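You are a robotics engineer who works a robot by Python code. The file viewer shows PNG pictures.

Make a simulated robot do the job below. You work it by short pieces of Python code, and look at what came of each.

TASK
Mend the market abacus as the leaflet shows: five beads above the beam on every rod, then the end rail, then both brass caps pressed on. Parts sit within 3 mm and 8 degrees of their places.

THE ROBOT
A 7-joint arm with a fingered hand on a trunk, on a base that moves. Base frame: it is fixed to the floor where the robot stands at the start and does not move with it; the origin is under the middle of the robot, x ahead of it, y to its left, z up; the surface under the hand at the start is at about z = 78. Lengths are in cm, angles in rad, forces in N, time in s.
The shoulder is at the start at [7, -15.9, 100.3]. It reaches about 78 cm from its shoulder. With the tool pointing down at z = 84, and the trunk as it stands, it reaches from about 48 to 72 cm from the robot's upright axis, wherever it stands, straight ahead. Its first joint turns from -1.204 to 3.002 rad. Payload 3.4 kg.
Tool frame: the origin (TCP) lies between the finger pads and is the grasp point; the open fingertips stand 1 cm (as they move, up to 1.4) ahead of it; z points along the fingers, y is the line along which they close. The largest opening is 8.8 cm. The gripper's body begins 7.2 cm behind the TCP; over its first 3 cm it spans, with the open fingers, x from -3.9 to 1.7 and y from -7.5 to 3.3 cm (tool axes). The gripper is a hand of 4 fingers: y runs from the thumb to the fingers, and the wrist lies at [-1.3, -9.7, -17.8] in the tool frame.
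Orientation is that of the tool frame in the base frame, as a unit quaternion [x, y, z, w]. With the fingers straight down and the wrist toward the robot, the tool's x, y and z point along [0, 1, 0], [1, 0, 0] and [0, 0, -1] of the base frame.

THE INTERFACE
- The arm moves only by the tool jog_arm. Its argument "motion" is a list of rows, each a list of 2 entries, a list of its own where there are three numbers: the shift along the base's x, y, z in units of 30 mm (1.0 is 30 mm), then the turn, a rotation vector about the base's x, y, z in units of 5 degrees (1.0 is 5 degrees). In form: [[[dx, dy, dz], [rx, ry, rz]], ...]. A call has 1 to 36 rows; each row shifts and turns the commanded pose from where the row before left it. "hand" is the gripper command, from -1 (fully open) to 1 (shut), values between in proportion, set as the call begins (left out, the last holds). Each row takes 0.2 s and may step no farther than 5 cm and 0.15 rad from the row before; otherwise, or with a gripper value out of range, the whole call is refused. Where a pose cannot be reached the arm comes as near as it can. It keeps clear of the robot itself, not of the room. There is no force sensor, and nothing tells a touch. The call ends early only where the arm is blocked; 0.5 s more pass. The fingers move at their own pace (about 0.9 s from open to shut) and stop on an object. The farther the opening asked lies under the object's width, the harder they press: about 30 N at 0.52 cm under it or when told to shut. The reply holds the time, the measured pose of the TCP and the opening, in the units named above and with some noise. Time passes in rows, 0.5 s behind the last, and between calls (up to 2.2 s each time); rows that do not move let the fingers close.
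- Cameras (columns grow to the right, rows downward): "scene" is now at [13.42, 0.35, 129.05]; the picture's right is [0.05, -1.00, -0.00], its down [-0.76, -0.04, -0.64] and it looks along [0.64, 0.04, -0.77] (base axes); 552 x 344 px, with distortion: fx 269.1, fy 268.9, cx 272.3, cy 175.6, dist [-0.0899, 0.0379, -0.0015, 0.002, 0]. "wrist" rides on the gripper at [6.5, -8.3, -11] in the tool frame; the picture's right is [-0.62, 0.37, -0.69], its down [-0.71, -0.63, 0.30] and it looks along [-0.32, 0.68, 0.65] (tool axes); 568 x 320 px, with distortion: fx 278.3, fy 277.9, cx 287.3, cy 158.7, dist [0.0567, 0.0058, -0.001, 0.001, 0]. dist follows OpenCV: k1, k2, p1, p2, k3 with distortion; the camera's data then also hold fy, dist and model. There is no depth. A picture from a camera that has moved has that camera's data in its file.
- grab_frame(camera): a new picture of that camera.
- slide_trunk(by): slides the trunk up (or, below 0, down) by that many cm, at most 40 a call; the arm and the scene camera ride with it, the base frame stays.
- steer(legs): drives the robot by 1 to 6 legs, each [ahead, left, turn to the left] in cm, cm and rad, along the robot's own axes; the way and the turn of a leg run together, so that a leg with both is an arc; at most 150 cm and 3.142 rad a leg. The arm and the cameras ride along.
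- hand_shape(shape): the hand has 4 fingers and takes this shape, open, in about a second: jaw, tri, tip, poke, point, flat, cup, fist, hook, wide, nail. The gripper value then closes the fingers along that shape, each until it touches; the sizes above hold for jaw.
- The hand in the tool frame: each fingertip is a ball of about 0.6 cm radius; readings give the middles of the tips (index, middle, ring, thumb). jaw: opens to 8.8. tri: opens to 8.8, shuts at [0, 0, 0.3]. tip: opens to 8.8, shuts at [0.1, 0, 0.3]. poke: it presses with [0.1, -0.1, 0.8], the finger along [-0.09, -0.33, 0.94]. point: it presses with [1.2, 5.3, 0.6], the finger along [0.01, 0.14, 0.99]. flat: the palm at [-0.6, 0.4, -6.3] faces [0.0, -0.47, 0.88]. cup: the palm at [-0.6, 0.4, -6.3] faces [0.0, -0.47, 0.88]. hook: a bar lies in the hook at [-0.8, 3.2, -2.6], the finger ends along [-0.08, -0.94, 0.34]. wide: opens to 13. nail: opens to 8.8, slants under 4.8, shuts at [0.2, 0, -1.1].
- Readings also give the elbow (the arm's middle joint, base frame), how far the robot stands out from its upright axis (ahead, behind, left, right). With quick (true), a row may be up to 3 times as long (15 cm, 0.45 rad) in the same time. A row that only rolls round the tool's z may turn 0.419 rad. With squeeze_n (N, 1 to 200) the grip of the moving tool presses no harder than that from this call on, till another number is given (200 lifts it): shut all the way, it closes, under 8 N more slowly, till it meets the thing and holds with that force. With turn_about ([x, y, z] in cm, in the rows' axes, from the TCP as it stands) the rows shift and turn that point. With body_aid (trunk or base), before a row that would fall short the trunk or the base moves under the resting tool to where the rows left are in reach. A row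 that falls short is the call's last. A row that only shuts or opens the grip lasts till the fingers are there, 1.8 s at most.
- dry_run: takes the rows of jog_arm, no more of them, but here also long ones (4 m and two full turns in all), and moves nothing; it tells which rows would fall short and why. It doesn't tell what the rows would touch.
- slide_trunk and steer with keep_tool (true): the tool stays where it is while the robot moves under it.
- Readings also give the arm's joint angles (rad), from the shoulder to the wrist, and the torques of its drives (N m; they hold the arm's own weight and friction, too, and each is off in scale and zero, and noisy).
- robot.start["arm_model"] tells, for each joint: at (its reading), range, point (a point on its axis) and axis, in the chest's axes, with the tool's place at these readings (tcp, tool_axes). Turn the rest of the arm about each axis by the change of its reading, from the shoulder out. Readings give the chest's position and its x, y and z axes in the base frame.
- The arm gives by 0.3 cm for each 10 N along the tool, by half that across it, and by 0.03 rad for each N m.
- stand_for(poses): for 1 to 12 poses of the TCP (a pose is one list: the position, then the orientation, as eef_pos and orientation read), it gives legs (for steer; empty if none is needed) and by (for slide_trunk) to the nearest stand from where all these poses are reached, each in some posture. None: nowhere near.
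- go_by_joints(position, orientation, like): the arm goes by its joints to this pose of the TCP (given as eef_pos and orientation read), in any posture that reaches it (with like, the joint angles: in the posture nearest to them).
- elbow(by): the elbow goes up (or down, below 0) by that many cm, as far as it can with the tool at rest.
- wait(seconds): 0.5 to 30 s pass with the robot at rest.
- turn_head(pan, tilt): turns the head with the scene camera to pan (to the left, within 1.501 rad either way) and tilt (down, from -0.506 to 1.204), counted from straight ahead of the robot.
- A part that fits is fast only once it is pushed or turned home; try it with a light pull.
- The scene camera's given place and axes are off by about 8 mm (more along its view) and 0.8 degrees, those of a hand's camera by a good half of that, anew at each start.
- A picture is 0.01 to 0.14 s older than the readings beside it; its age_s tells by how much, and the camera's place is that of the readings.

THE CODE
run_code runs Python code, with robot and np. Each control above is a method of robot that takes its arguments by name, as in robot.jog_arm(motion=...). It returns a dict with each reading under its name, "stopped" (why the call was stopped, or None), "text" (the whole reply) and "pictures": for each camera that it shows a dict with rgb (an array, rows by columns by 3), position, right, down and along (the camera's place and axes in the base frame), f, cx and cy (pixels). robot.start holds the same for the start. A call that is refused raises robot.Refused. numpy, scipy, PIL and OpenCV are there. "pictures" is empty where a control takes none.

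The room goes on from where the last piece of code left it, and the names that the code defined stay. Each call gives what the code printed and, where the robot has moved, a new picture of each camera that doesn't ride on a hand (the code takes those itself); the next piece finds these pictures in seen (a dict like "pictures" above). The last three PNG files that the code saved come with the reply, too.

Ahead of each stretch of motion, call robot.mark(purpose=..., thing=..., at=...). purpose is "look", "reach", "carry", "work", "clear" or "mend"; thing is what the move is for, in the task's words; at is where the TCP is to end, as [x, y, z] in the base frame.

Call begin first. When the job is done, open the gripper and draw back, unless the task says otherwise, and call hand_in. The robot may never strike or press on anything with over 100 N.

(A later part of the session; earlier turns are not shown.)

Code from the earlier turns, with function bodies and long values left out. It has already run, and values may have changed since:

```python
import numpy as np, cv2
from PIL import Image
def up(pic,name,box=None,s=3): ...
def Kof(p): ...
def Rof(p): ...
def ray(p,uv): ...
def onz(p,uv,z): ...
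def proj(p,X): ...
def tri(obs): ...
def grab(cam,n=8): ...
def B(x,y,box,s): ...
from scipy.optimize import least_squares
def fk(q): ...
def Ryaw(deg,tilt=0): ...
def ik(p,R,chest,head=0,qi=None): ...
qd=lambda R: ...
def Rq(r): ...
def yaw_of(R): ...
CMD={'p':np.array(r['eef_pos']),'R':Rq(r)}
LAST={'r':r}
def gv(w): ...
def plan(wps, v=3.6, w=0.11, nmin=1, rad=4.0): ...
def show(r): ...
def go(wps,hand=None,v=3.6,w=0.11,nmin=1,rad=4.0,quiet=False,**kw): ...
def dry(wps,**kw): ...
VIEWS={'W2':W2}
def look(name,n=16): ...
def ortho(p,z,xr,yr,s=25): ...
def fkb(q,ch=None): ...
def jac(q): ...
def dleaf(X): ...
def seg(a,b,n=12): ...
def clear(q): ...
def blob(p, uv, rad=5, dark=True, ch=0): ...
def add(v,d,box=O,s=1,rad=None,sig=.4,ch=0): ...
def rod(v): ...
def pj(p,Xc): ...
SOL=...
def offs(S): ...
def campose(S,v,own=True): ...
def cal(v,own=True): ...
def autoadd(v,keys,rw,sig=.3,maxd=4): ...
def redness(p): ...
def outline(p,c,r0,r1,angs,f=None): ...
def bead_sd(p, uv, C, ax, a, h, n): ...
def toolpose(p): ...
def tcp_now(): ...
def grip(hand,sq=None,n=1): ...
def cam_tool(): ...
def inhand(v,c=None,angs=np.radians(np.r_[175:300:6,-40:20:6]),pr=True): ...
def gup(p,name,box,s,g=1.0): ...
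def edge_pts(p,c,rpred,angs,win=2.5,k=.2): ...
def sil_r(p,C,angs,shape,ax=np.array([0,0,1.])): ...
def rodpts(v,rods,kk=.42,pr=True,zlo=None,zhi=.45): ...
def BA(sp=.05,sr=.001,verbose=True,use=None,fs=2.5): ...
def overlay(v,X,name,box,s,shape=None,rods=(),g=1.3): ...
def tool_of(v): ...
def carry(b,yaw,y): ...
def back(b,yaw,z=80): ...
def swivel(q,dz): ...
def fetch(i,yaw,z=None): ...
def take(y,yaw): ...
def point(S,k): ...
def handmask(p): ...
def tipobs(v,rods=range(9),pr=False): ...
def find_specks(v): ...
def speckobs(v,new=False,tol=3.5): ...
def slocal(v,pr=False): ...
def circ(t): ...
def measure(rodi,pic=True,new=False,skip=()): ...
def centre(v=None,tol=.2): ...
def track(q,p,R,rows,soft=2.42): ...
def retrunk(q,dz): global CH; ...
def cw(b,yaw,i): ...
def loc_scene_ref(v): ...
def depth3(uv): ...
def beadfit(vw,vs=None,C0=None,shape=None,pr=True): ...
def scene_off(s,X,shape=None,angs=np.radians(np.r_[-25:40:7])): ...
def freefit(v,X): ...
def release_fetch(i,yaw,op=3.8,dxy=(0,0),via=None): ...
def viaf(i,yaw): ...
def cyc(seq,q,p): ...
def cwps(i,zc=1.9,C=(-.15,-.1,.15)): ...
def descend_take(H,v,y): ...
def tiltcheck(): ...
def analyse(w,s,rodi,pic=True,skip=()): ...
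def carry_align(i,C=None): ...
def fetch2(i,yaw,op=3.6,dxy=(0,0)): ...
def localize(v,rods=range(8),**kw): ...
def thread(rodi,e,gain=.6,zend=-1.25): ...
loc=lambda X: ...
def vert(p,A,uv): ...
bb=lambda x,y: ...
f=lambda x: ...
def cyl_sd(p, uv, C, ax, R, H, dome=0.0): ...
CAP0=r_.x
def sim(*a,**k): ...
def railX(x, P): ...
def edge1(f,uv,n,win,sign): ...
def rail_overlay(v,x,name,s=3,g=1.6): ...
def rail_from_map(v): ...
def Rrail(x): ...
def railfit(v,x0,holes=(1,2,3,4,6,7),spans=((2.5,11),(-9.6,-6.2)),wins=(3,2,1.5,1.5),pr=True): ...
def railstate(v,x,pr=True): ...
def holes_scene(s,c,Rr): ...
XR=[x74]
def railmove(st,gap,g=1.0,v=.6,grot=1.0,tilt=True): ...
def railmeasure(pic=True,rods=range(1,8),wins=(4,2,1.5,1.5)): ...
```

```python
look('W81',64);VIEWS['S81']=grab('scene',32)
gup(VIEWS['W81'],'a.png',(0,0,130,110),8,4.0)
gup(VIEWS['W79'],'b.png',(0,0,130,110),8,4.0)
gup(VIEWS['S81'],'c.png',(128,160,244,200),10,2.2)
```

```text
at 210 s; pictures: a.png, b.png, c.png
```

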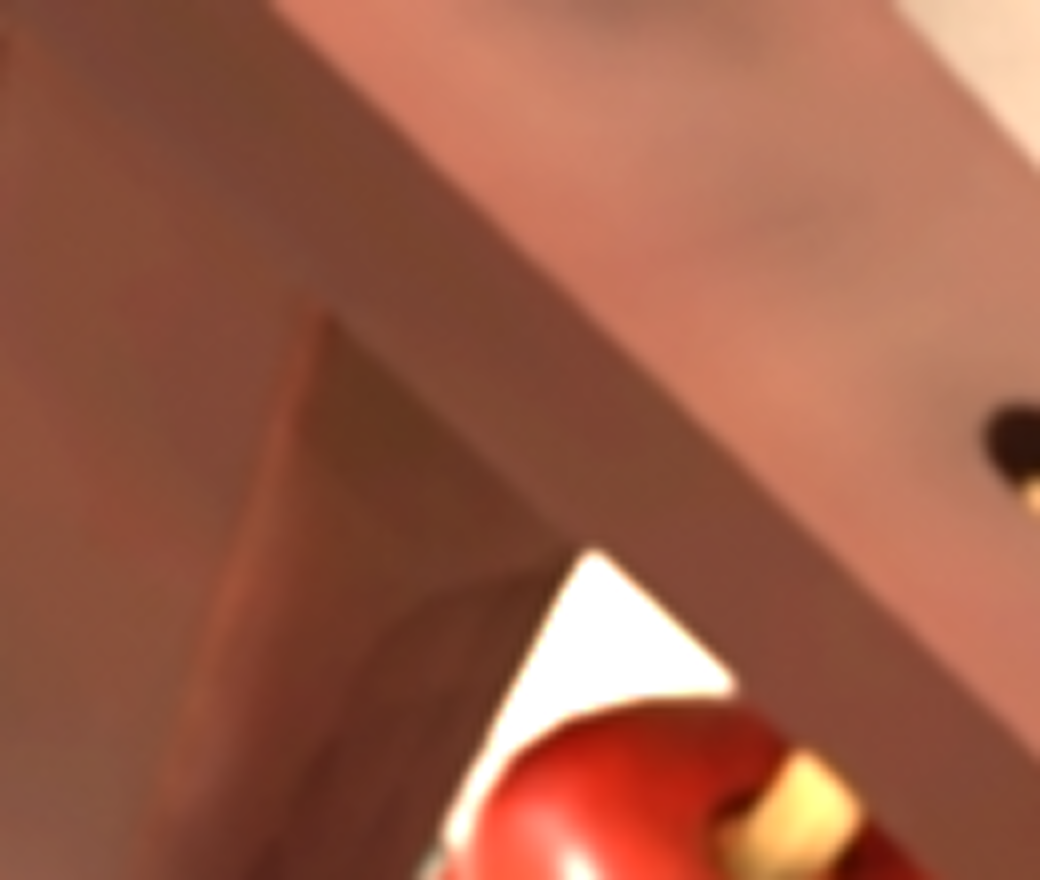

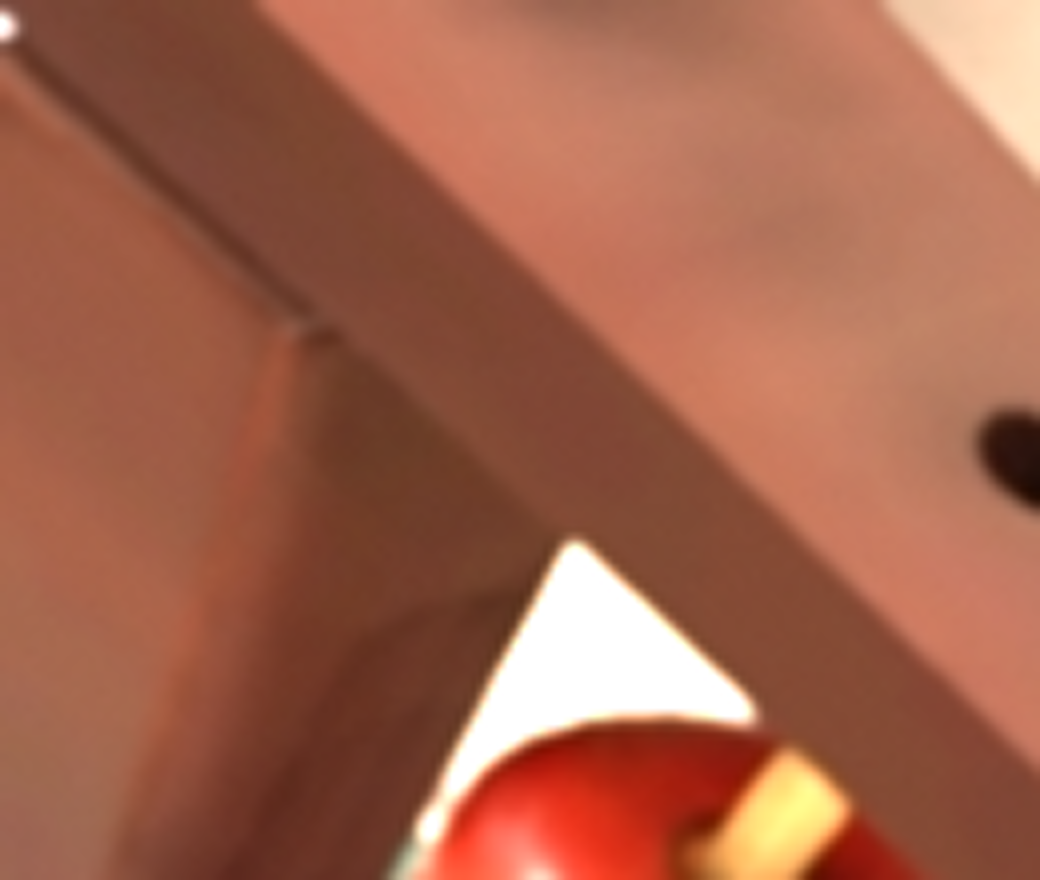

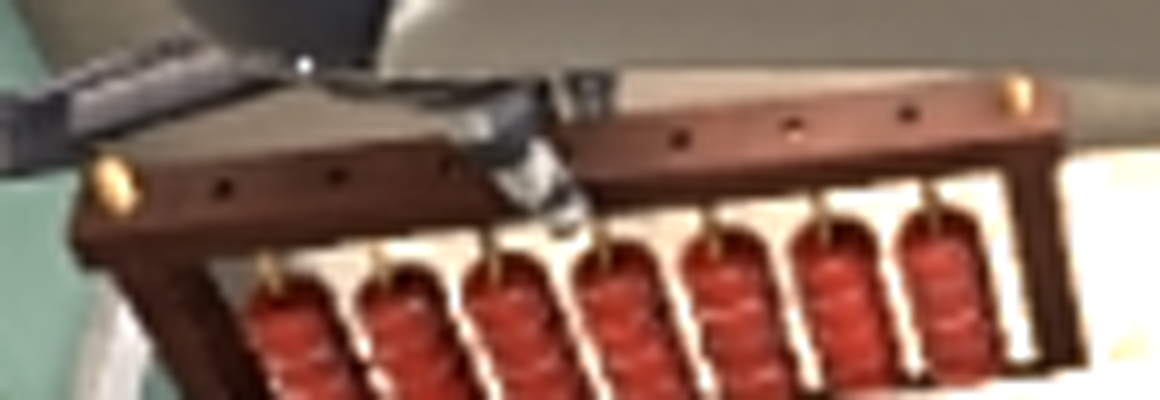

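```python
robot.mark(purpose='work',thing='end rail',at=[65.5,30.95,99.1])
p0=CMD['p'].copy()
r=go([(p0+[-.05,0,-.4],CMD['R'])],v=.2,nmin=2,hand=1,squeeze_n=30)
look('W82',32);x82=railfit('W82',XR[0],holes=(3,4,6,7),wins=(3,2,1.5))
zt=r['eef_pos'][2] if 'eef_pos' in r else None
print(zt,x82[2],zt-x82[2])
gup(VIEWS['W82'],'a.png',(0,0,568,320),2,1.6)
```

```text
t 211.0 stop None pos [65.51, 31.12, 98.84] err [0.01 0.17 0.56] rot err [ 0.21 -0.22  0.25] w 1.39 
   q [1.525, 0.812, 1.525, 1.461, -2.257, -1.363, 1.401] elb [44.69, 3.69, 118.92] chz 120.04 
   tq [6.77, -0.7, 2.44, 0.83, 0.93, 0.35, -0.07] tips [[1.02, 1.27, 0.29], [-0.96, 1.3, 0.29], [-2.09, -0.33, -5.57], [-0.24, -1.7, 0.24]]
W82 centre [-0.3  -0.16 -0.49] roll,pitch,yaw [3.17 1.32 0.28] [-0.005, 1.225] {'e0+1': (28, 0.12), 'e0-1': (29, 0.08), 'e1+1': (10, 0.12), 'e1-1': (2, 0.24), 'h3': (16, 0.34), 'h4': (19, 0.29), 'h6': (20, 0.34), 'h7': (12, 0.26)}
98.84 -0.490072625931814 99.33007262593182
at 211 s; pictures: scene, a.png
```

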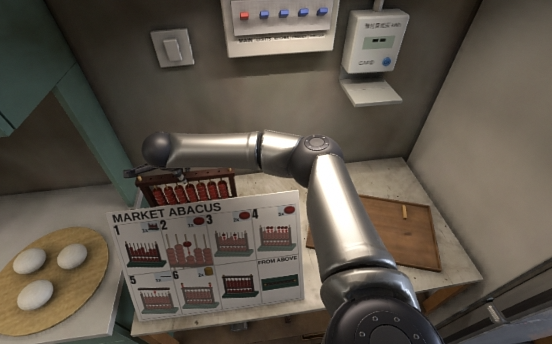

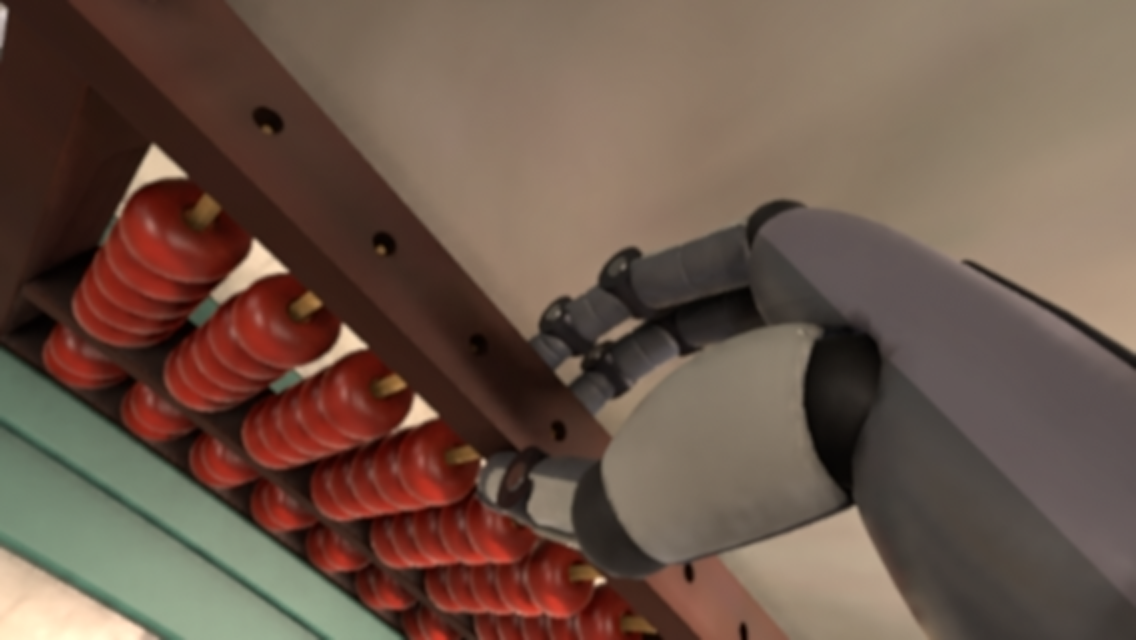

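```python
VIEWS['S82']=grab('scene',32)
def pair(v1,v2,box,s,g,name):
    ims=[cv2.resize(np.clip(VIEWS[v]['rgbf'][box[1]:box[3],box[0]:box[2]]*g,0,255).astype(np.uint8),None,fx=s,fy=s,interpolation=cv2.INTER_CUBIC) for v in (v1,v2)]
    Image.fromarray(np.concatenate(ims,0 if box[2]-box[0]>box[3]-box[1] else 1)).save(name)
pair('S81','S82',(128,160,244,200),10,2.0,'a.png')
pair('W81','W82',(80,40,200,170),5,2.5,'b.png')
d=VIEWS['S82']['rgbf']-VIEWS['S81']['rgbf']
Image.fromarray(cv2.resize(np.clip(128+4*d[150:215,120:250],0,255).astype(np.uint8),None,fx=8,fy=8,interpolation=cv2.INTER_CUBIC)).save('c.png')
```

```text
at 211 s; pictures: a.png, b.png, c.png
```

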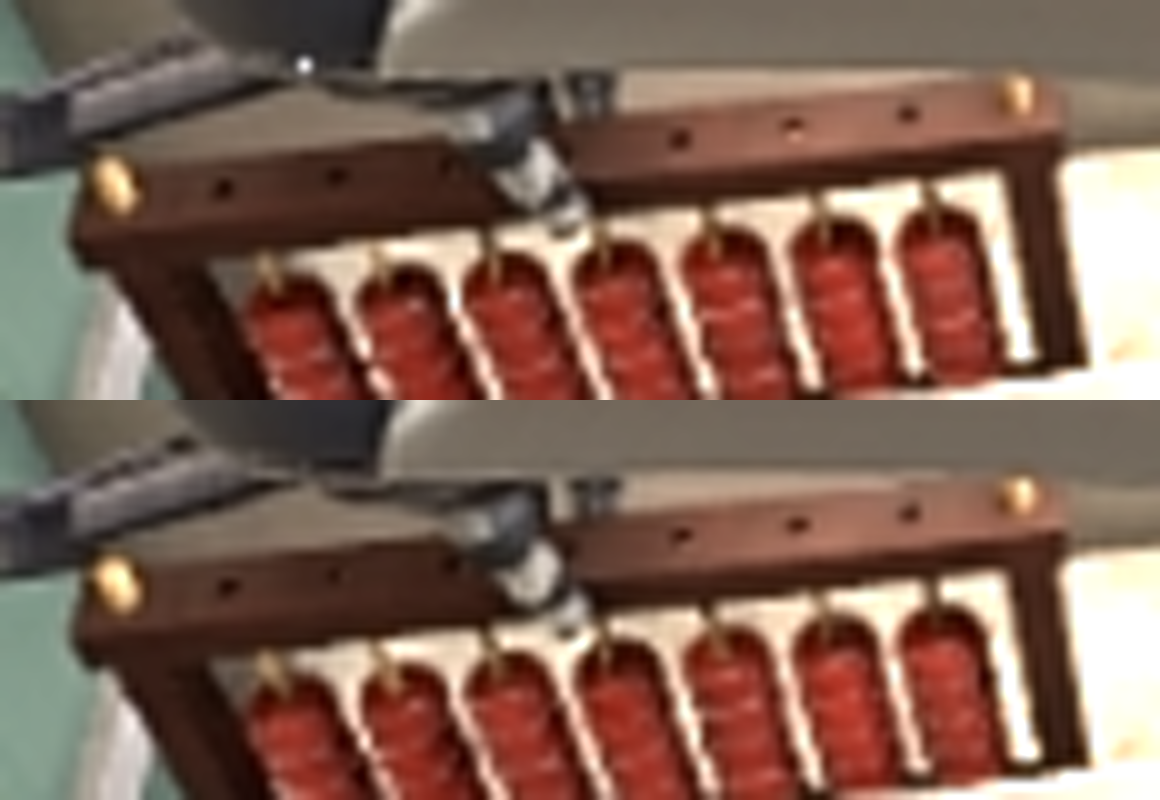

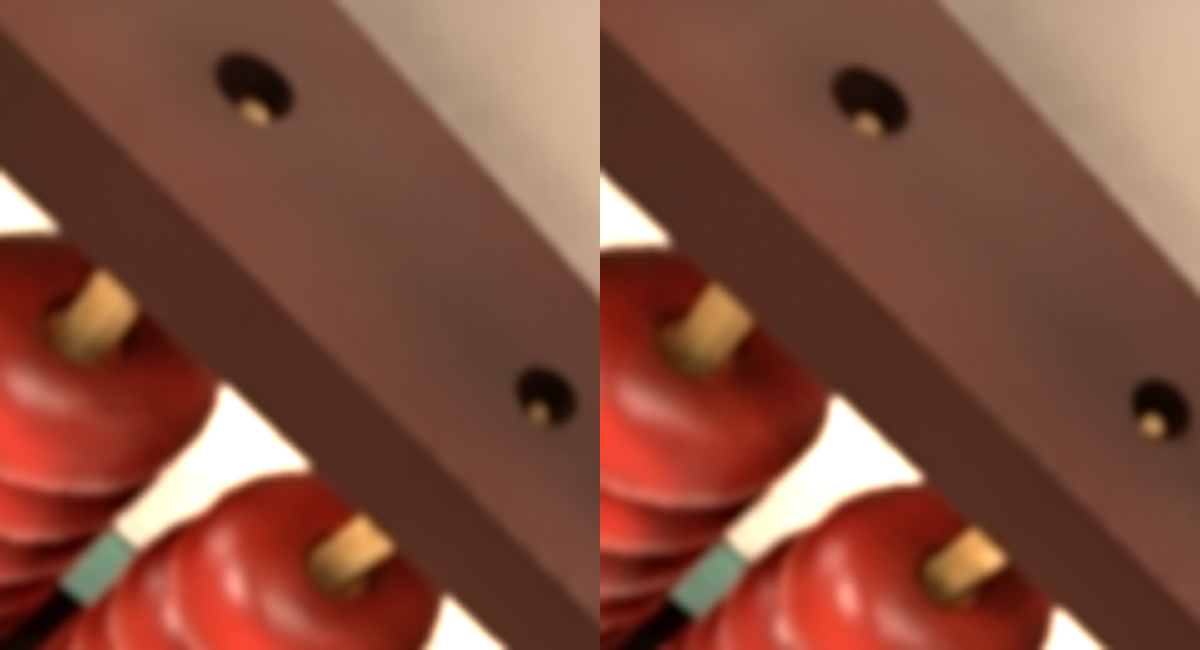

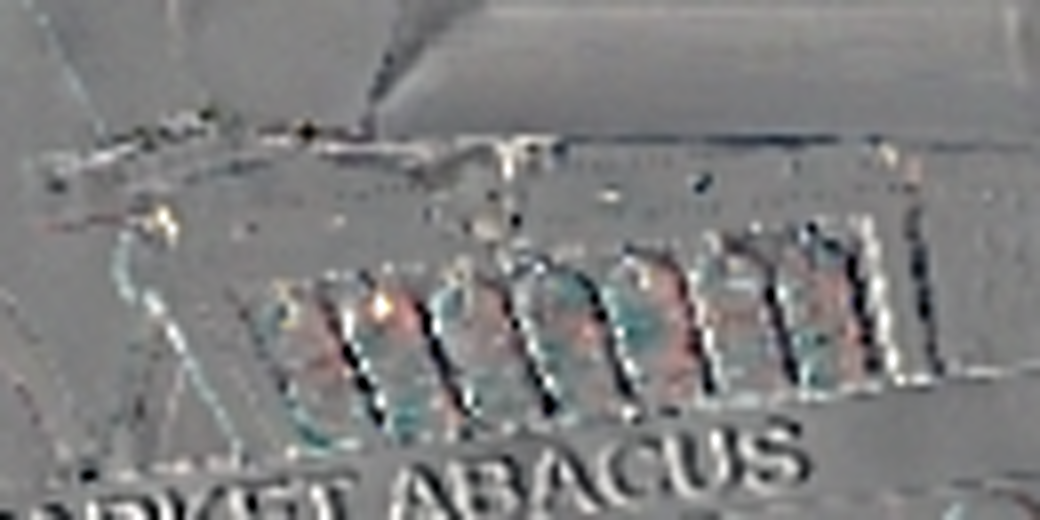

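```python
r=go([(CMD['p']+[0,0,1.0],CMD['R'])],v=.3,hand=1,squeeze_n=4)
look('W83',32);x83=railfit('W83',x82,holes=(3,4,6,7),wins=(3,2,1.5))
print(r['eef_pos'][2]-x83[2])
pair('W82','W83',(0,0,200,210),3,3.0,'a.png')
```

```text
t 212.9 stop None pos [65.47, 30.96, 99.36] err [-0.03  0.01  0.08] rot err [0.14 0.18 0.08] w 1.81 
   q [1.539, 0.813, 1.522, 1.464, -2.244, -1.375, 1.395] elb [44.45, 3.37, 119.43] chz 120.01 
   tq [13.06, -0.78, 6.68, 0.43, -0.4, 0.51, 0.09] tips [[0.75, 1.34, 0.3], [-0.71, 1.37, 0.39], [-2.17, -0.49, -5.45], [0.02, -1.85, 0.29]]
W83 centre [-0.16 -0.17 -0.37] roll,pitch,yaw [2.31 2.8  0.54] [0.002, 1.226] {'e0+1': (28, 0.1), 'e0-1': (29, 0.05), 'e1+1': (10, 0.37), 'e1-1': (2, 0.06), 'h3': (20, 0.26), 'h4': (20, 0.1), 'h6': (20, 0.29), 'h7': (12, 0.2)}
99.73414556460571
at 213 s; pictures: scene, a.png
```

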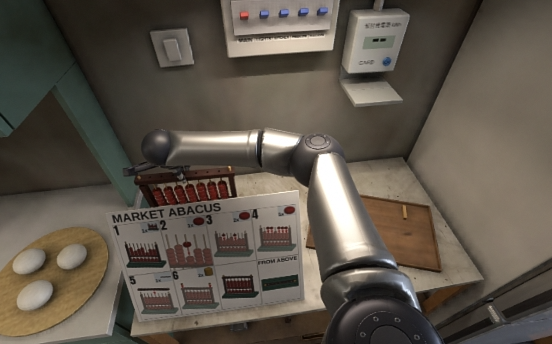

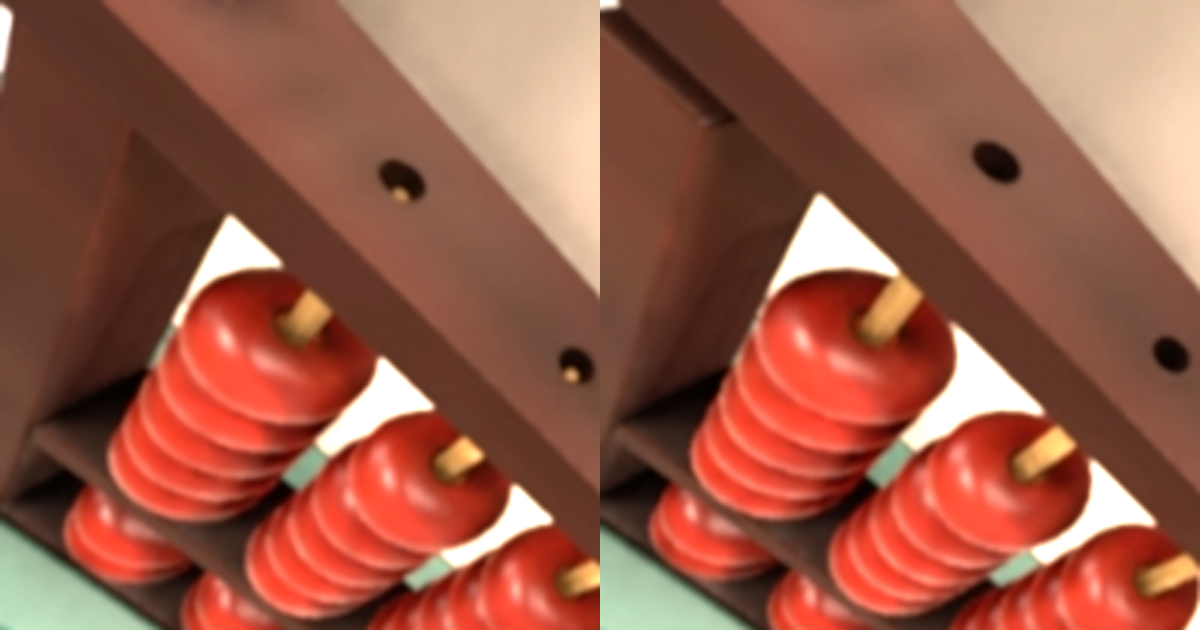

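```python
robot.mark(purpose='work',thing='end rail',at=[65.5,30.95,99.0])
r=go([(CMD['p']+[0,0,-.85],rod(np.radians([-.2,0,0]))@CMD['R'])],v=.3,hand=1,squeeze_n=22)
look('W84',32);x84=railfit('W84',x82,holes=(3,4,6,7),wins=(3,2,1.5))
print(r['eef_pos'][2]-x84[2])
pair('W82','W84',(0,0,200,210),3,3.0,'a.png')
print([k for k in VIEWS if k.startswith('S')])
```

```text
t 214.1 stop None pos [65.47, 31.03, 98.91] err [-0.03  0.08  0.48] rot err [ 0.09 -0.06  0.08] w 1.47 
   q [1.534, 0.806, 1.513, 1.459, -2.251, -1.372, 1.403] elb [44.66, 3.45, 119.33] chz 120.14 
   tq [9.56, -1.82, 4.03, 0.87, 0.63, 0.47, 0.01] tips [[0.75, 1.34, 0.3], [-0.62, 1.4, 0.42], [-2.1, -0.32, -5.5], [0.04, -1.65, 0.34]]
W84 centre [-0.14 -0.12 -0.5 ] roll,pitch,yaw [3.11 1.8  0.06] [-0.006, 1.225] {'e0+1': (28, 0.12), 'e0-1': (29, 0.08), 'e1+1': (10, 0.24), 'e1-1': (3, 0.24), 'h3': (16, 0.34), 'h4': (18, 0.3), 'h6': (20, 0.2), 'h7': (16, 0.13)}
99.4054033669063
['S0', 'S1', 'S4', 'S12', 'S13', 'S14', 'S15', 'S16', 'S17', 'S20', 'S21', 'S22', 'S23', 'S30', 'S26', 'S27', 'S28', 'S29', 'S32', 'S33', 'S34', 'S35', 'S38', 'S39', 'S40', 'S41', 'S42', 'S45', 'S46', 'S47', 'S48', 'S52', 'S53', 'S54', 'S55', 'S56', 'S57', 'S60', 'S61', 'S62', 'S63', 'S64', 'S70', 'S74', 'S75', 'S76', 'S77', 'S78', 'S79', 'S80', 'S81', 'S82']
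at 214 s; pictures: scene, a.png
```

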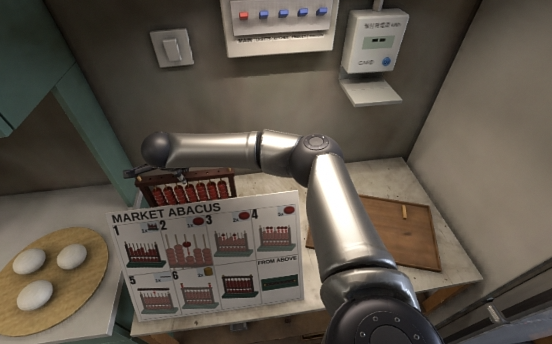

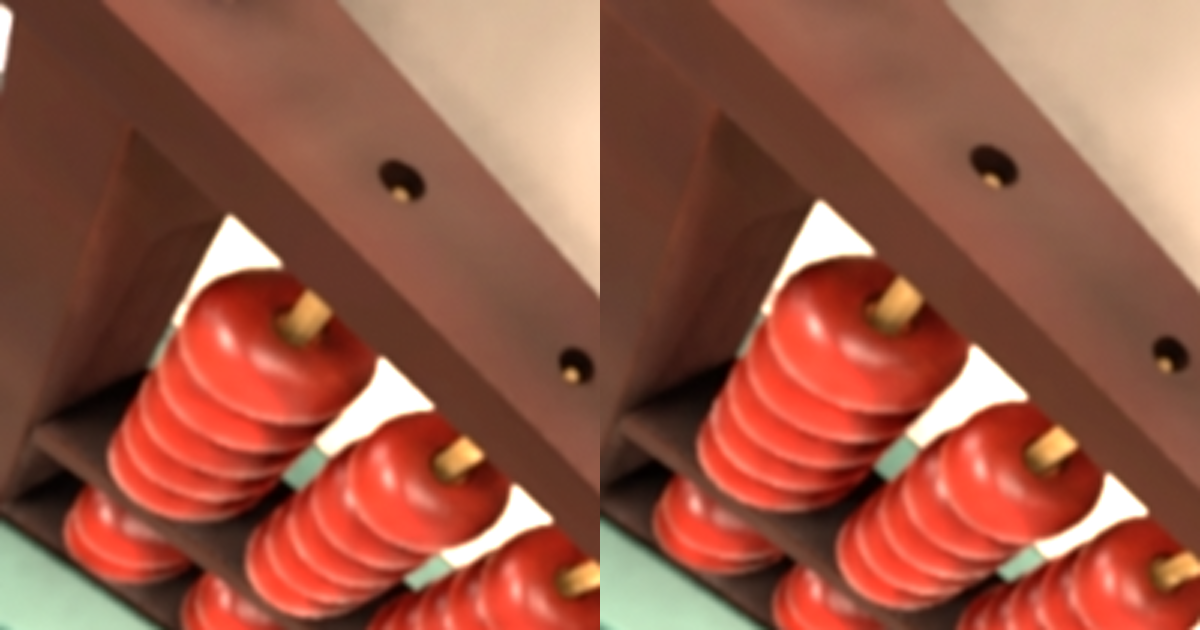

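```python
for k in ['S0','S1','S4','S12']:
    print(k,cal(k)['position'],cal(k)['along'])
gup(VIEWS['S0'],'a.png',(0,0,552,344),2,1.4);gup(VIEWS['S1'],'b.png',(0,0,552,344),2,1.4);gup(VIEWS['S82'],'c.png',(0,40,276,260),4,1.5)
print(CAP0,[k for k in SOL if not k.startswith('n')])
```

```text
S0 [ 13.56  -0.02 129.51] [ 0.65  0.04 -0.76]
S1 [ 11.98   0.87 139.73] [ 0.45  0.1  -0.89]
S4 [ 14.15  14.73 141.89] [ 0.68 -0.1  -0.73]
S12 [ 14.2   14.88 142.18] [ 0.68 -0.1  -0.73]
[58.3  -6.97  0.79  1.37  0.03] ['w', 's', 'pre', 'ab', 'rail', 'sp', 'bz', 'b0', 'b1', 'b2', 'b3', 'b4', 'b5', 'b6', 'b7', 'lean', 'tz', 'k0', 'k1', 'k2', 'k3', 'k4', 'k6', 'k8']
at 214 s; pictures: a.png, b.png, c.png
```

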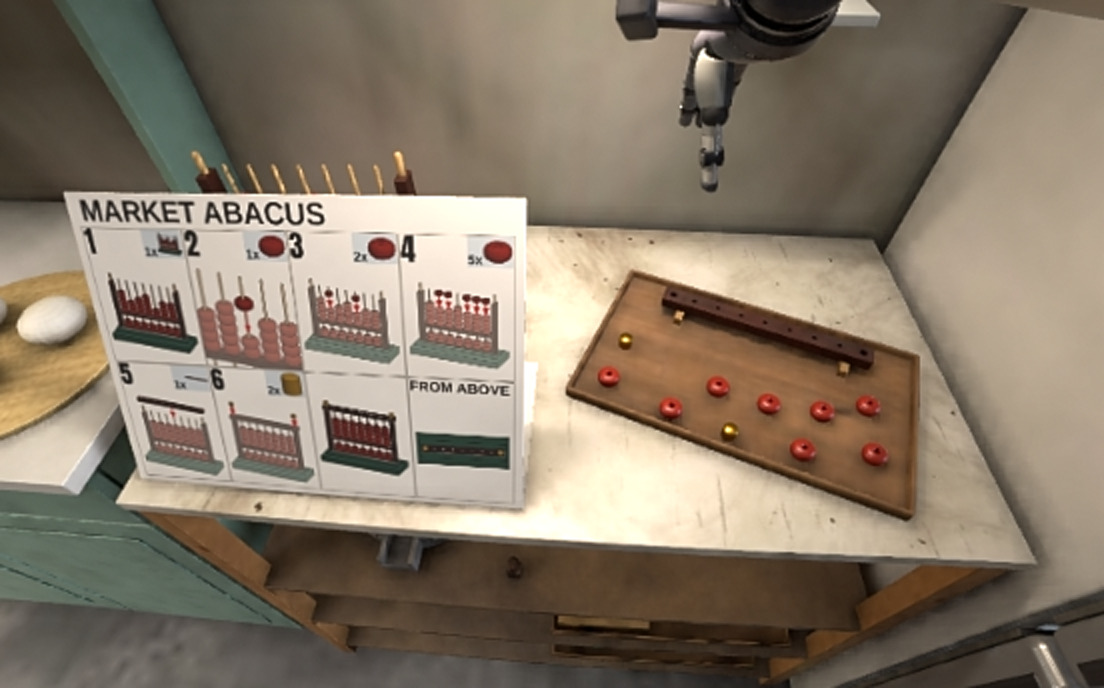

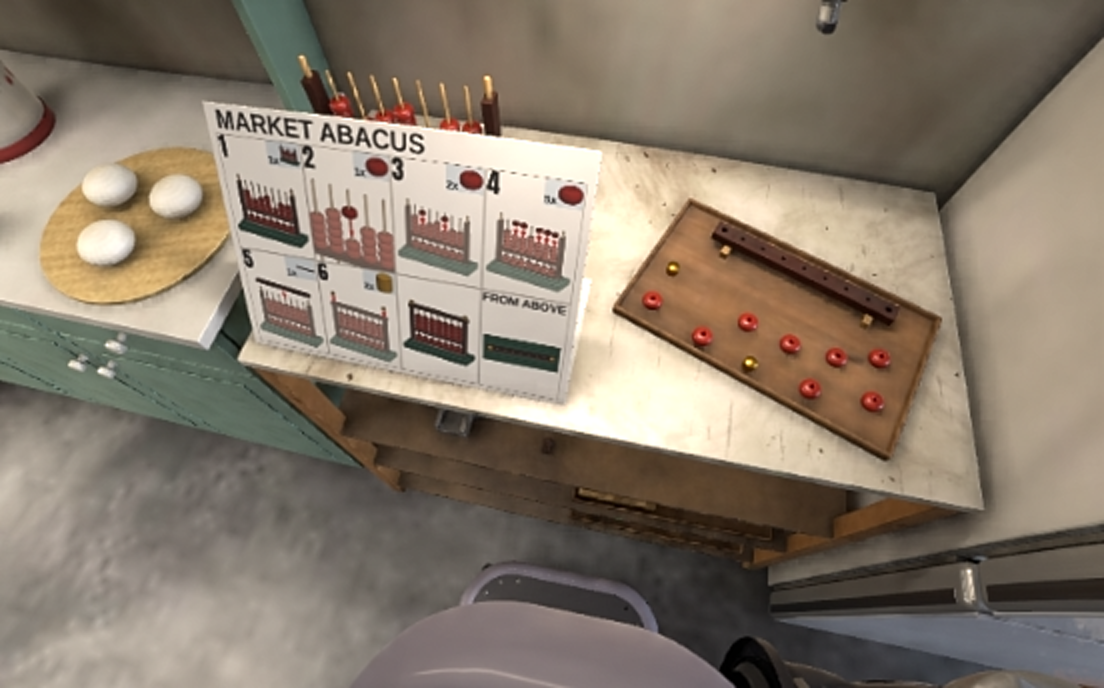

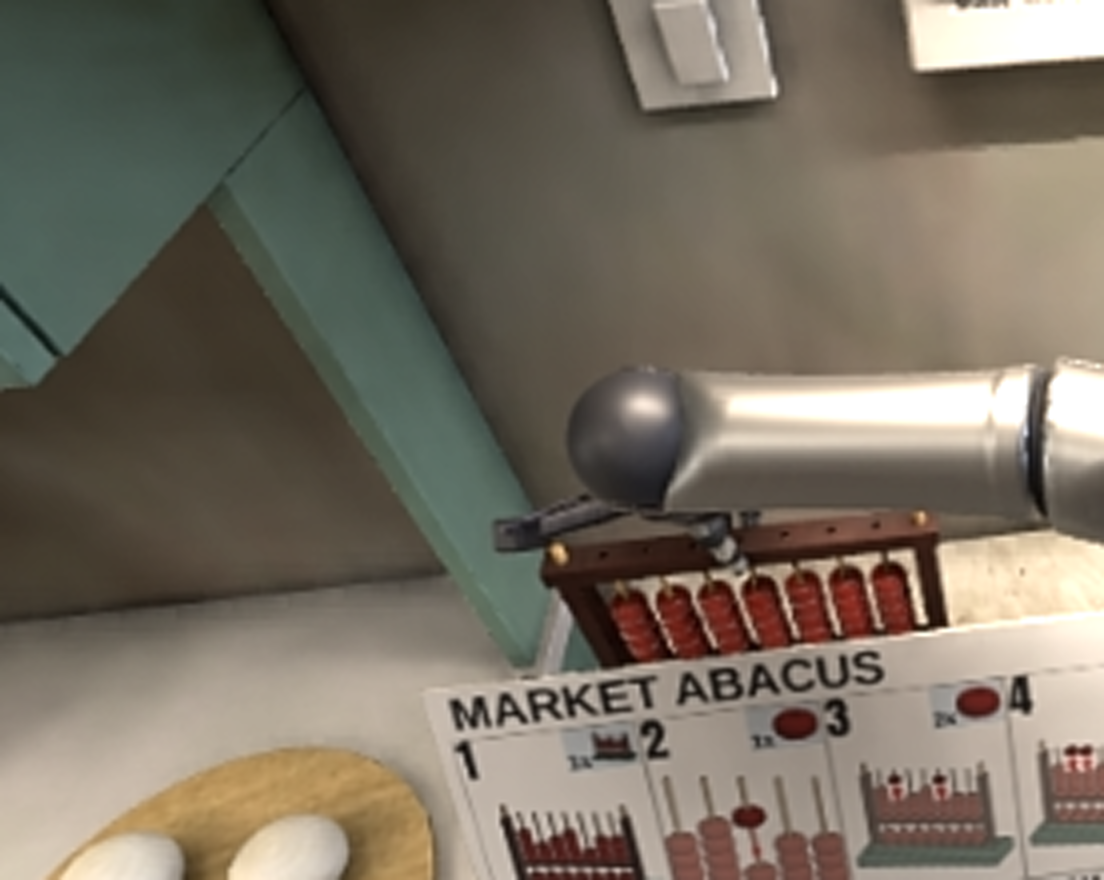

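```python
print(tri([(cal('S0'),np.array([70,487])/2),(cal('S1'),np.array([205,343])/2)]))
slocal('S82',True);p=cal('S82');print(p['position'])
def ony(p,uv,y):
    d=ray(p,uv);o=p['position'];return o+d*((y-o[1])/d[:,1])[:,None]
uv=np.array([[35,385],[62,355],[225,182],[305,88],[530,665],[560,560]])/4+[0,40]
for Y in (52,55): print(Y,ony(p,uv,Y))
q=np.array(LAST['r']['joint_pos'] if 'joint_pos' in LAST['r'] else [0]);print(LAST['r'].keys())
```

```text
(array([34.27, 50.82, 81.24]), [array([ 0.27, -0.4 ]), array([-0.17,  0.29])])
S82 75 [ 0.13 -0.16  0.38  0.24  0.35  0.27] med res 0.04
[ 14.16  14.69 150.15]
52 [[ 53.08  52.   125.23]
 [ 55.16  52.   125.19]
 [ 71.16  52.   124.58]
 [ 82.99  52.   124.48]
 [ 70.64  52.    83.05]
 [ 82.91  52.    82.17]]
55 [[ 56.21  55.   123.22]
 [ 58.45  55.   123.18]
 [ 75.75  55.   122.52]
 [ 88.52  55.   122.42]
 [ 75.18  55.    77.65]
 [ 88.43  55.    76.71]]
dict_keys(['stopped', 'text', 'time', 'eef_pos', 'orientation', 'width', 'shape', 'fingertips', 'joint angles', 'joint torques', 'elbow', "joints allow a turn about the tool's z of", 'trunk travel left (down, up)', 'robot x, y, heading', 'stands out', 'chest position', 'chest axes', 'head pan, tilt', 'pictures'])
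at 214 s; pictures: none, as the robot has not moved
```

```python
q=np.array(LAST['r']['joint angles']);A=np.array([58.3,-6.98]);PL=point(SOL,'r0');PR=point(SOL,'r8');print(PL,PR)
for yaw,yp in[(20,0),(20,15),(15,10)]:
    print('yaw',yaw,yp)
    vi=viaf(A,yaw)
    out=[((65.5,30.5,104),Ryaw(0))]+vi+[((*A,82.5),Ryaw(yaw))]
    back=vi[::-1][:2]+[((65,14,105.5),Ryaw(yp)),((PL[0],PL[1]-1,105),Ryaw(yp)),((*PL[:2],102.6),Ryaw(yp))]
    sim(q,[out,[((*A,79.7),Ryaw(yaw))],back,[((*PL[:2],99.5),Ryaw(yp))]])
```

```text
[ 65.64  42.44 100.73] [ 65.    18.86 100.73]
yaw 20 0
  -> [58.3  -6.98 82.5 ] 20 q [ 1.65  1.88  0.85  1.7  -2.02 -0.32  0.43] elb [ 27.83 -20.46 117.81] clr [9.5  7.98 6.37 5.35 8.87] lim 0.5 err 0.00 dq 0.16
Traceback (most recent call last):
  File "code99", line 7, in <module>
    sim(q,[out,[((*A,79.7),Ryaw(yaw))],back,[((*PL[:2],99.5),Ryaw(yp))]])
    ~~~^^^^^^^^^^^^^^^^^^^^^^^^^^^^^^^^^^^^^^^^^^^^^^^^^^^^^^^^^^^^^^^^^^
  File "code78", line 6, in sim
    try: return _sim(*a,**k)
                ~~~~^^^^^^^^
  File "code12", line 23, in sim
    if verbose: print('  ->',p2,round(yaw_of(R2)),'q',q,'elb',fkb(q)[2][3],'clr',np.min([clear(x) for x in Q],0),'lim',round(min((Q-RG[:,0]).min(),(RG[:,1]-Q).min()),2),'err %.2f'%np.linalg.norm(fkb(q)[0]-p2),'dq %.2f'%np.abs(np.diff(Q,axis=0)).max())
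                                                                                                                                                                                                                           ~~~~~~~~~~~~~~~~~~~~~~~~~~~~~^^
ValueError: zero-size array to reduction operation maximum which has no identity
at 214 s; pictures: none, as the robot has not moved
```

```python
for yaw,yp in[(20,0),(20,15),(15,10)]:
    print('yaw',yaw,yp)
    vi=viaf(A,yaw)
    out=[((65.5,30.5,104),Ryaw(0))]+vi+[((*A,79.7),Ryaw(yaw))]
    back=vi[::-1][:2]+[((65,14,105.5),Ryaw(yp)),((PL[0],PL[1]-1,105),Ryaw(yp)),((*PL[:2],99.6),Ryaw(yp))]
    sim(q,[out,back])
```

```text
yaw 20 0
  -> [58.3  -6.98 79.7 ] 20 q [ 1.73  1.81  0.68  1.63 -2.14 -0.22  0.59] elb [ 29.44 -19.64 117.2 ] clr [9.5  7.96 6.36 5.45 8.88] lim 0.5 err 0.00 dq 0.16
  -> [65.64 42.44 99.6 ] 0 q [ 1.49  0.39  1.62  0.96 -2.26 -1.34  1.29] elb [ 43.01  14.83 118.24] clr [9.11 7.38 6.53 5.74 8.97] lim 0.51 err 0.00 dq 0.17
yaw 20 15
  -> [58.3  -6.98 79.7 ] 20 q [ 1.73  1.81  0.68  1.63 -2.14 -0.22  0.59] elb [ 29.44 -19.64 117.2 ] clr [9.5  7.96 6.36 5.45 8.88] lim 0.5 err 0.00 dq 0.16
  -> [65.64 42.44 99.6 ] 15 q [ 1.49  0.49  1.61  1.06 -2.19 -1.19  1.07] elb [ 43.81  12.3  118.33] clr [8.79 7.48 6.91 4.61 9.04] lim 0.51 err 0.00 dq 0.17
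yaw 15 10
  -> [58.3  -6.98 79.7 ] 15 q [ 1.79  1.83  0.65  1.66 -2.35 -0.29  0.84] elb [ 29.06 -19.77 116.77] clr [9.5  7.96 6.36 5.03 8.87] lim 0.5 err 0.00 dq 0.16
  -> [65.64 42.44 99.6 ] 10 q [ 1.49  0.46  1.63  1.04 -2.23 -1.25  1.15] elb [ 43.59  13.06 118.21] clr [8.79 7.4  6.75 4.99 9.  ] lim 0.51 err 0.00 dq 0.18
at 214 s; pictures: none, as the robot has not moved
```

```python
robot.mark(purpose='clear',thing='end rail',at=[65.5,30.9,103.5])
r=go([(CMD['p']+[0,0,.45],CMD['R'])],v=.6,nmin=2,hand=gv(3.4),squeeze_n=8)
robot.mark(purpose='reach',thing='brass cap',at=[58.3,-6.98,79.7])
yaw=15;vi=viaf(A,yaw)
r=go([((65.5,30.9,104.5),Ryaw(0))]+vi+[((*A,85),Ryaw(yaw)),((*A,82.0),Ryaw(yaw))],rad=5)
look('W85',32);VIEWS['S85']=grab('scene',16)
gup(VIEWS['W85'],'a.png',(0,0,568,320),2,1.3);gup(VIEWS['S85'],'b.png',(120,150,250,215),8,1.6)
```

```text
t 215.8 stop None pos [65.44, 31.05, 98.92] err [-0.06  0.1   0.04] rot err [-0.23 -0.05  0.16] w 3.43 
   q [1.538, 0.81, 1.511, 1.463, -2.246, -1.375, 1.4] elb [44.56, 3.72, 119.14] chz 120.03 
   tq [12.45, 0.96, 5.77, 0.35, -0.28, 0.12, -0.02] tips [[0.82, 2.29, 0.36], [-0.69, 2.31, 0.33], [-2.17, -0.64, -4.68], [0.01, -2.44, 0.29]]
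t 221.1 stop None pos [58.29, -6.72, 81.96] err [-0.01  0.26 -0.04] rot err [ 0.   -0.   -0.05] w 3.43 
   q [1.733, 1.881, 0.768, 1.723, -2.271, -0.363, 0.735] elb [28.01, -20.29, 117.36] chz 120.6 
   tq [2.03, -2.14, 4.95, 0.25, -0.04, 0.33, 0.02] tips [[0.82, 2.29, 0.36], [-0.69, 2.31, 0.33], [-2.17, -0.64, -4.68], [0.01, -2.44, 0.29]]
at 221 s; pictures: scene, a.png, b.png
```

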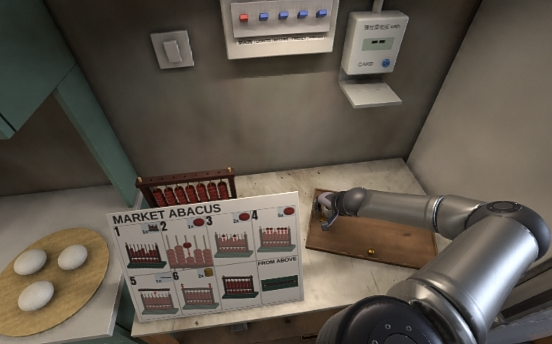

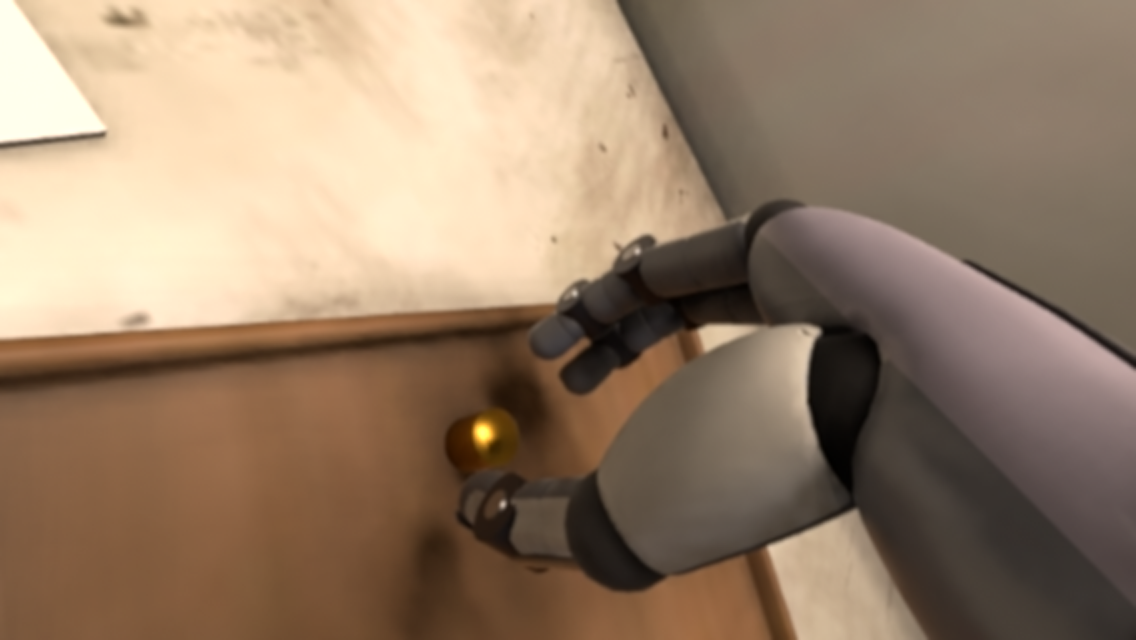

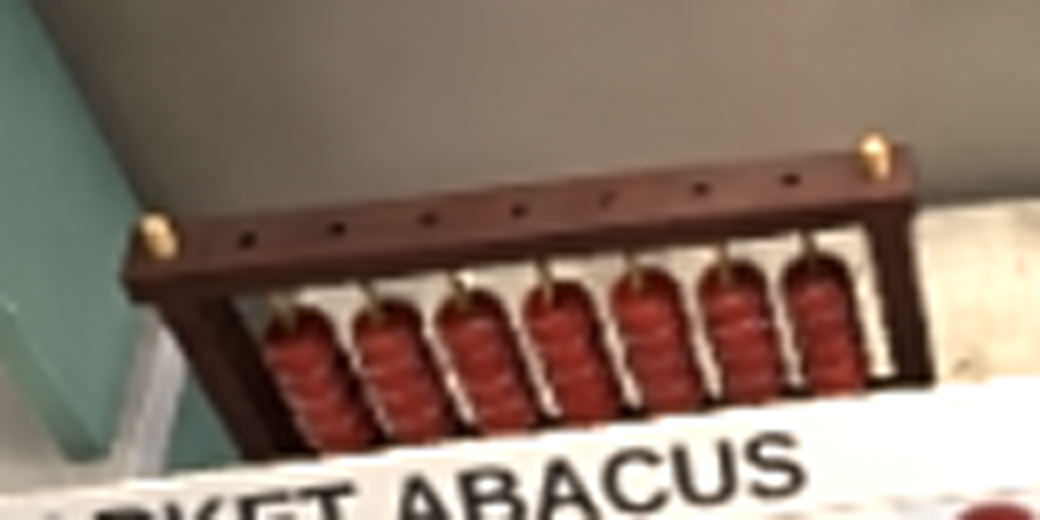

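```python
from scipy.spatial import ConvexHull
def cyl_outline(p,C,ax,R,H,n=48):
    ax=np.array(ax,float);e1=np.cross(ax,[0.3,1,0.1]);e1/=np.linalg.norm(e1);e2=np.cross(ax,e1);a=np.linspace(0,2*np.pi,90,endpoint=False)
    ring=R*(np.cos(a)[:,None]*e1+np.sin(a)[:,None]*e2);uv=proj(p,np.r_[C+ring,C+ring+ax*H]);h=uv[ConvexHull(uv).vertices];h=np.r_[h,h[:1]]
    s=np.r_[0,np.cumsum(np.linalg.norm(np.diff(h,axis=0),axis=1))];f=lambda t:np.c_[np.interp(t%s[-1],s,h[:,0]),np.interp(t%s[-1],s,h[:,1])]
    t=np.arange(n)*s[-1]/n;U=f(t);T=f(t+.7)-f(t-.7);N=np.c_[T[:,1],-T[:,0]];N/=np.linalg.norm(N,axis=1)[:,None];N*=np.sign(((U-U.mean(0))*N).sum(1))[:,None]
    return U,N
def overlay(v,box,s,g,sets,name):
    im=cv2.resize(np.clip(VIEWS[v]['rgbf'][box[1]:box[3],box[0]:box[2]]*g,0,255).astype(np.uint8),None,fx=s,fy=s,interpolation=cv2.INTER_CUBIC)
    for U,c in sets:
        for uv in U: cv2.circle(im,tuple(((uv-box[:2]+.5)*s-.5).round().astype(int).tolist()),2,c,-1)
    Image.fromarray(im).save(name)
SOL['nW85']=np.zeros(6);p=cal('W85');print(tool_of('W85')[0])
U,N=cyl_outline(p,np.r_[A,78.5],[0,0,1],.79,1.37)
overlay('W85',np.array([205,185,285,255]),12,1.6,[(U,(0,255,0))],'a.png')
im=VIEWS['W85']['rgbf'];print(im[222,228],im[215,255],im[200,225],im[225,265],im[240,215])
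```

```text
[58.2  -6.88 82.03]
[46.38 21.38  1.09] [67.25 43.    7.25] [76.56 53.31 36.  ] [57.06 37.56 22.94] [79.12 54.78 35.16]
at 221 s; pictures: a.png
```

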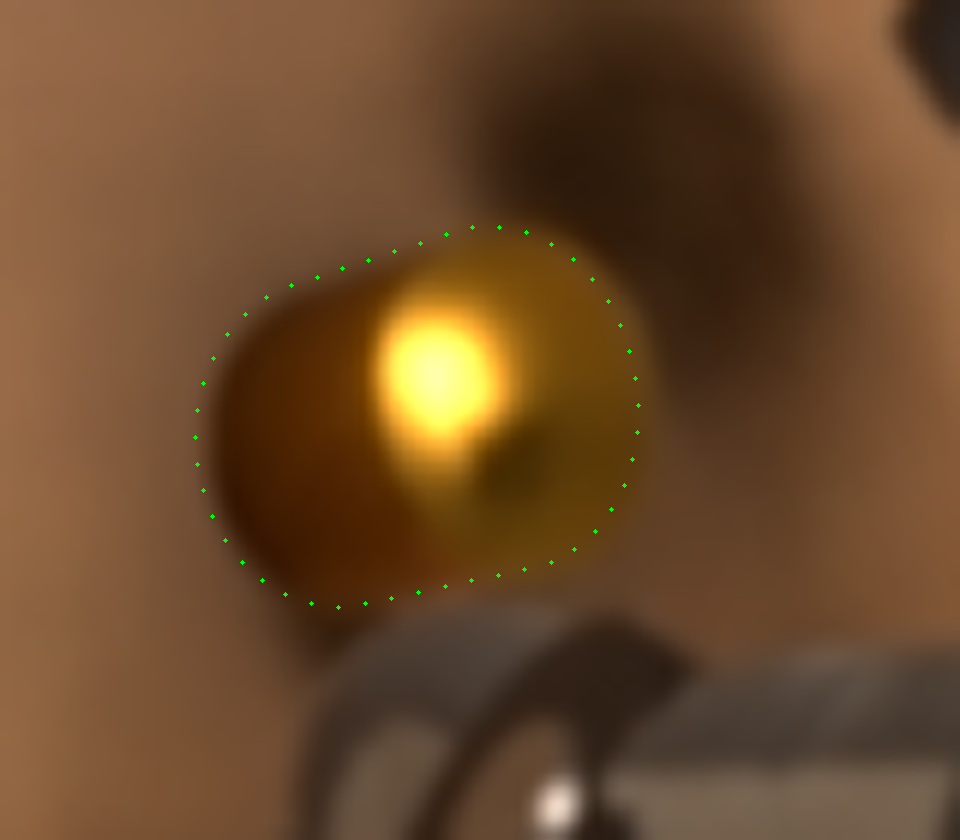

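```python
def capf(v):
    im=cv2.GaussianBlur(VIEWS[v]['rgbf'].astype(np.float32),(0,0),.3);return 100*im[...,2]/(im[...,0]+6)
def capfit_tray(v,xy,z=78.5,free=False):
    p=cal(v);f=capf(v);x=np.r_[xy,.79,1.37]
    for win in(4,2.5,2):
        U,N=cyl_outline(p,np.r_[x[:2],z],[0,0,1],x[2],x[3]);E=[edge1(f,u,n,win,1) for u,n in zip(U,N)];E=np.array([e[0] for e in E if e and e[1]>3])
        sp=.03 if free else .003
        r_=least_squares(lambda y:np.r_[cyl_sd(p,E,np.r_[y[:2],z],np.array([0,0,1.]),y[2],y[3])/.02,(y[2:]-[.79,1.37])/sp],x,loss='cauchy');x=r_.x
    U,N=cyl_outline(p,np.r_[x[:2],z],[0,0,1],x[2],x[3]);c=U.mean(0).astype(int)
    overlay(v,np.r_[c-[40,35],c+[40,35]],12,1.6,[(U,(0,255,0)),(E,(255,0,255))],'a.png')
    t,R=tool_of(v);print('cap',x,len(E),'med',np.median(np.abs(r_.fun))*.02,'cap-tcp',x[:2]-t[:2]);return x
xA=capfit_tray('W85',A,free=True)
rim=onz(p,np.array([[0,376],[250,350],[500,327]])/2,79.2);print(rim)
d=rim[2]-rim[0];d/=np.linalg.norm(d);n=np.array([-d[1],d[0]]);print((rim[0][:2]-xA[:2])@n,np.degrees(np.arctan2(n[1],n[0])))
```

```text
cap [58.35 -7.07  0.8   1.28] 47 med 0.008628224970261722 cap-tcp [ 0.16 -0.19]
[[51.23 -0.51 79.2 ]
 [54.61 -1.89 79.2 ]
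 [61.2  -4.7  79.2 ]]
3.288306731536104 67.17149374439647
at 221 s; pictures: a.png
```

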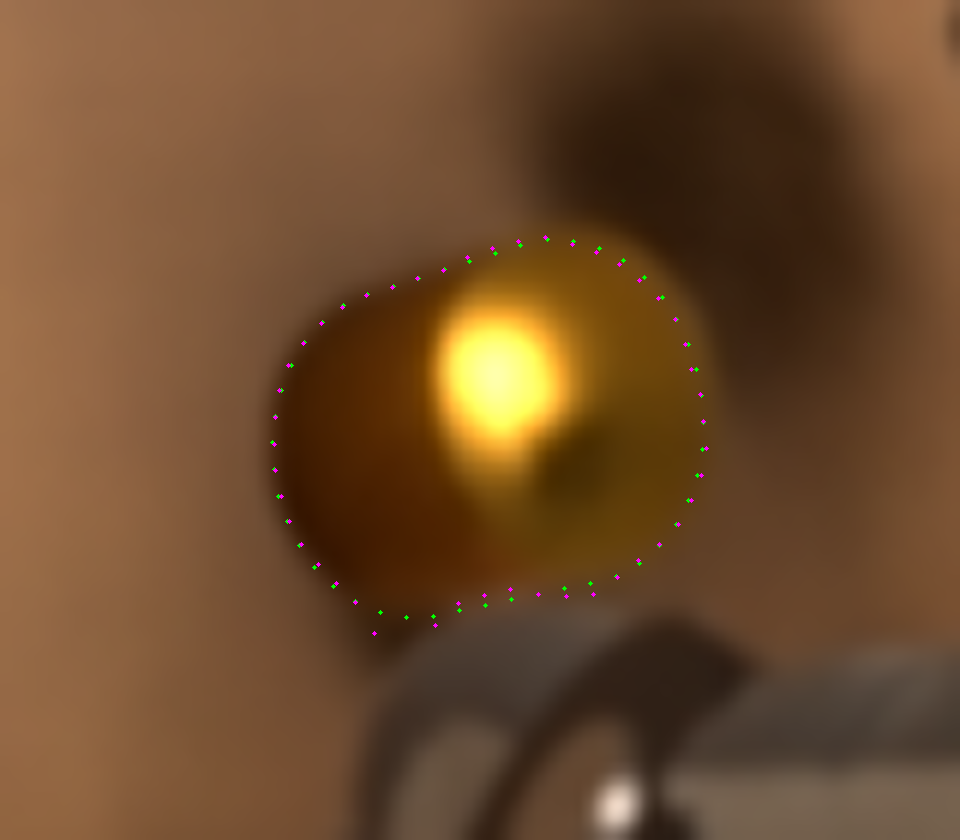

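```python
r=go([(CMD['p']+[.13,-.14,-1.0],CMD['R']),(CMD['p']+[.13,-.14,-2.3],CMD['R'])],v=1.0,rad=.3)
look('W86',32);SOL['nW86']=np.zeros(6);print(tool_of('W86')[0])
xA=capfit_tray('W86',xA[:2],free=True);gup(VIEWS['W86'],'b.png',(180,130,340,270),6,1.5)
```

```text
t 222.3 stop None pos [58.45, -6.99, 79.63] err [ 0.02  0.13 -0.07] rot err [ 0.   -0.   -0.05] w 3.43 
   q [1.829, 1.829, 0.606, 1.649, -2.363, -0.295, 0.85] elb [29.04, -19.68, 116.91] chz 120.6 
   tq [2.29, -3.23, 4.57, 0.09, -0.04, 0.32, 0.02] tips [[0.82, 2.29, 0.36], [-0.69, 2.31, 0.33], [-2.17, -0.64, -4.68], [0.01, -2.44, 0.29]]
[58.48 -7.14 79.53]
cap [58.24 -7.    0.74  1.35] 48 med 0.007858055363695715 cap-tcp [-0.24  0.14]
at 222 s; pictures: scene, a.png, b.png
```

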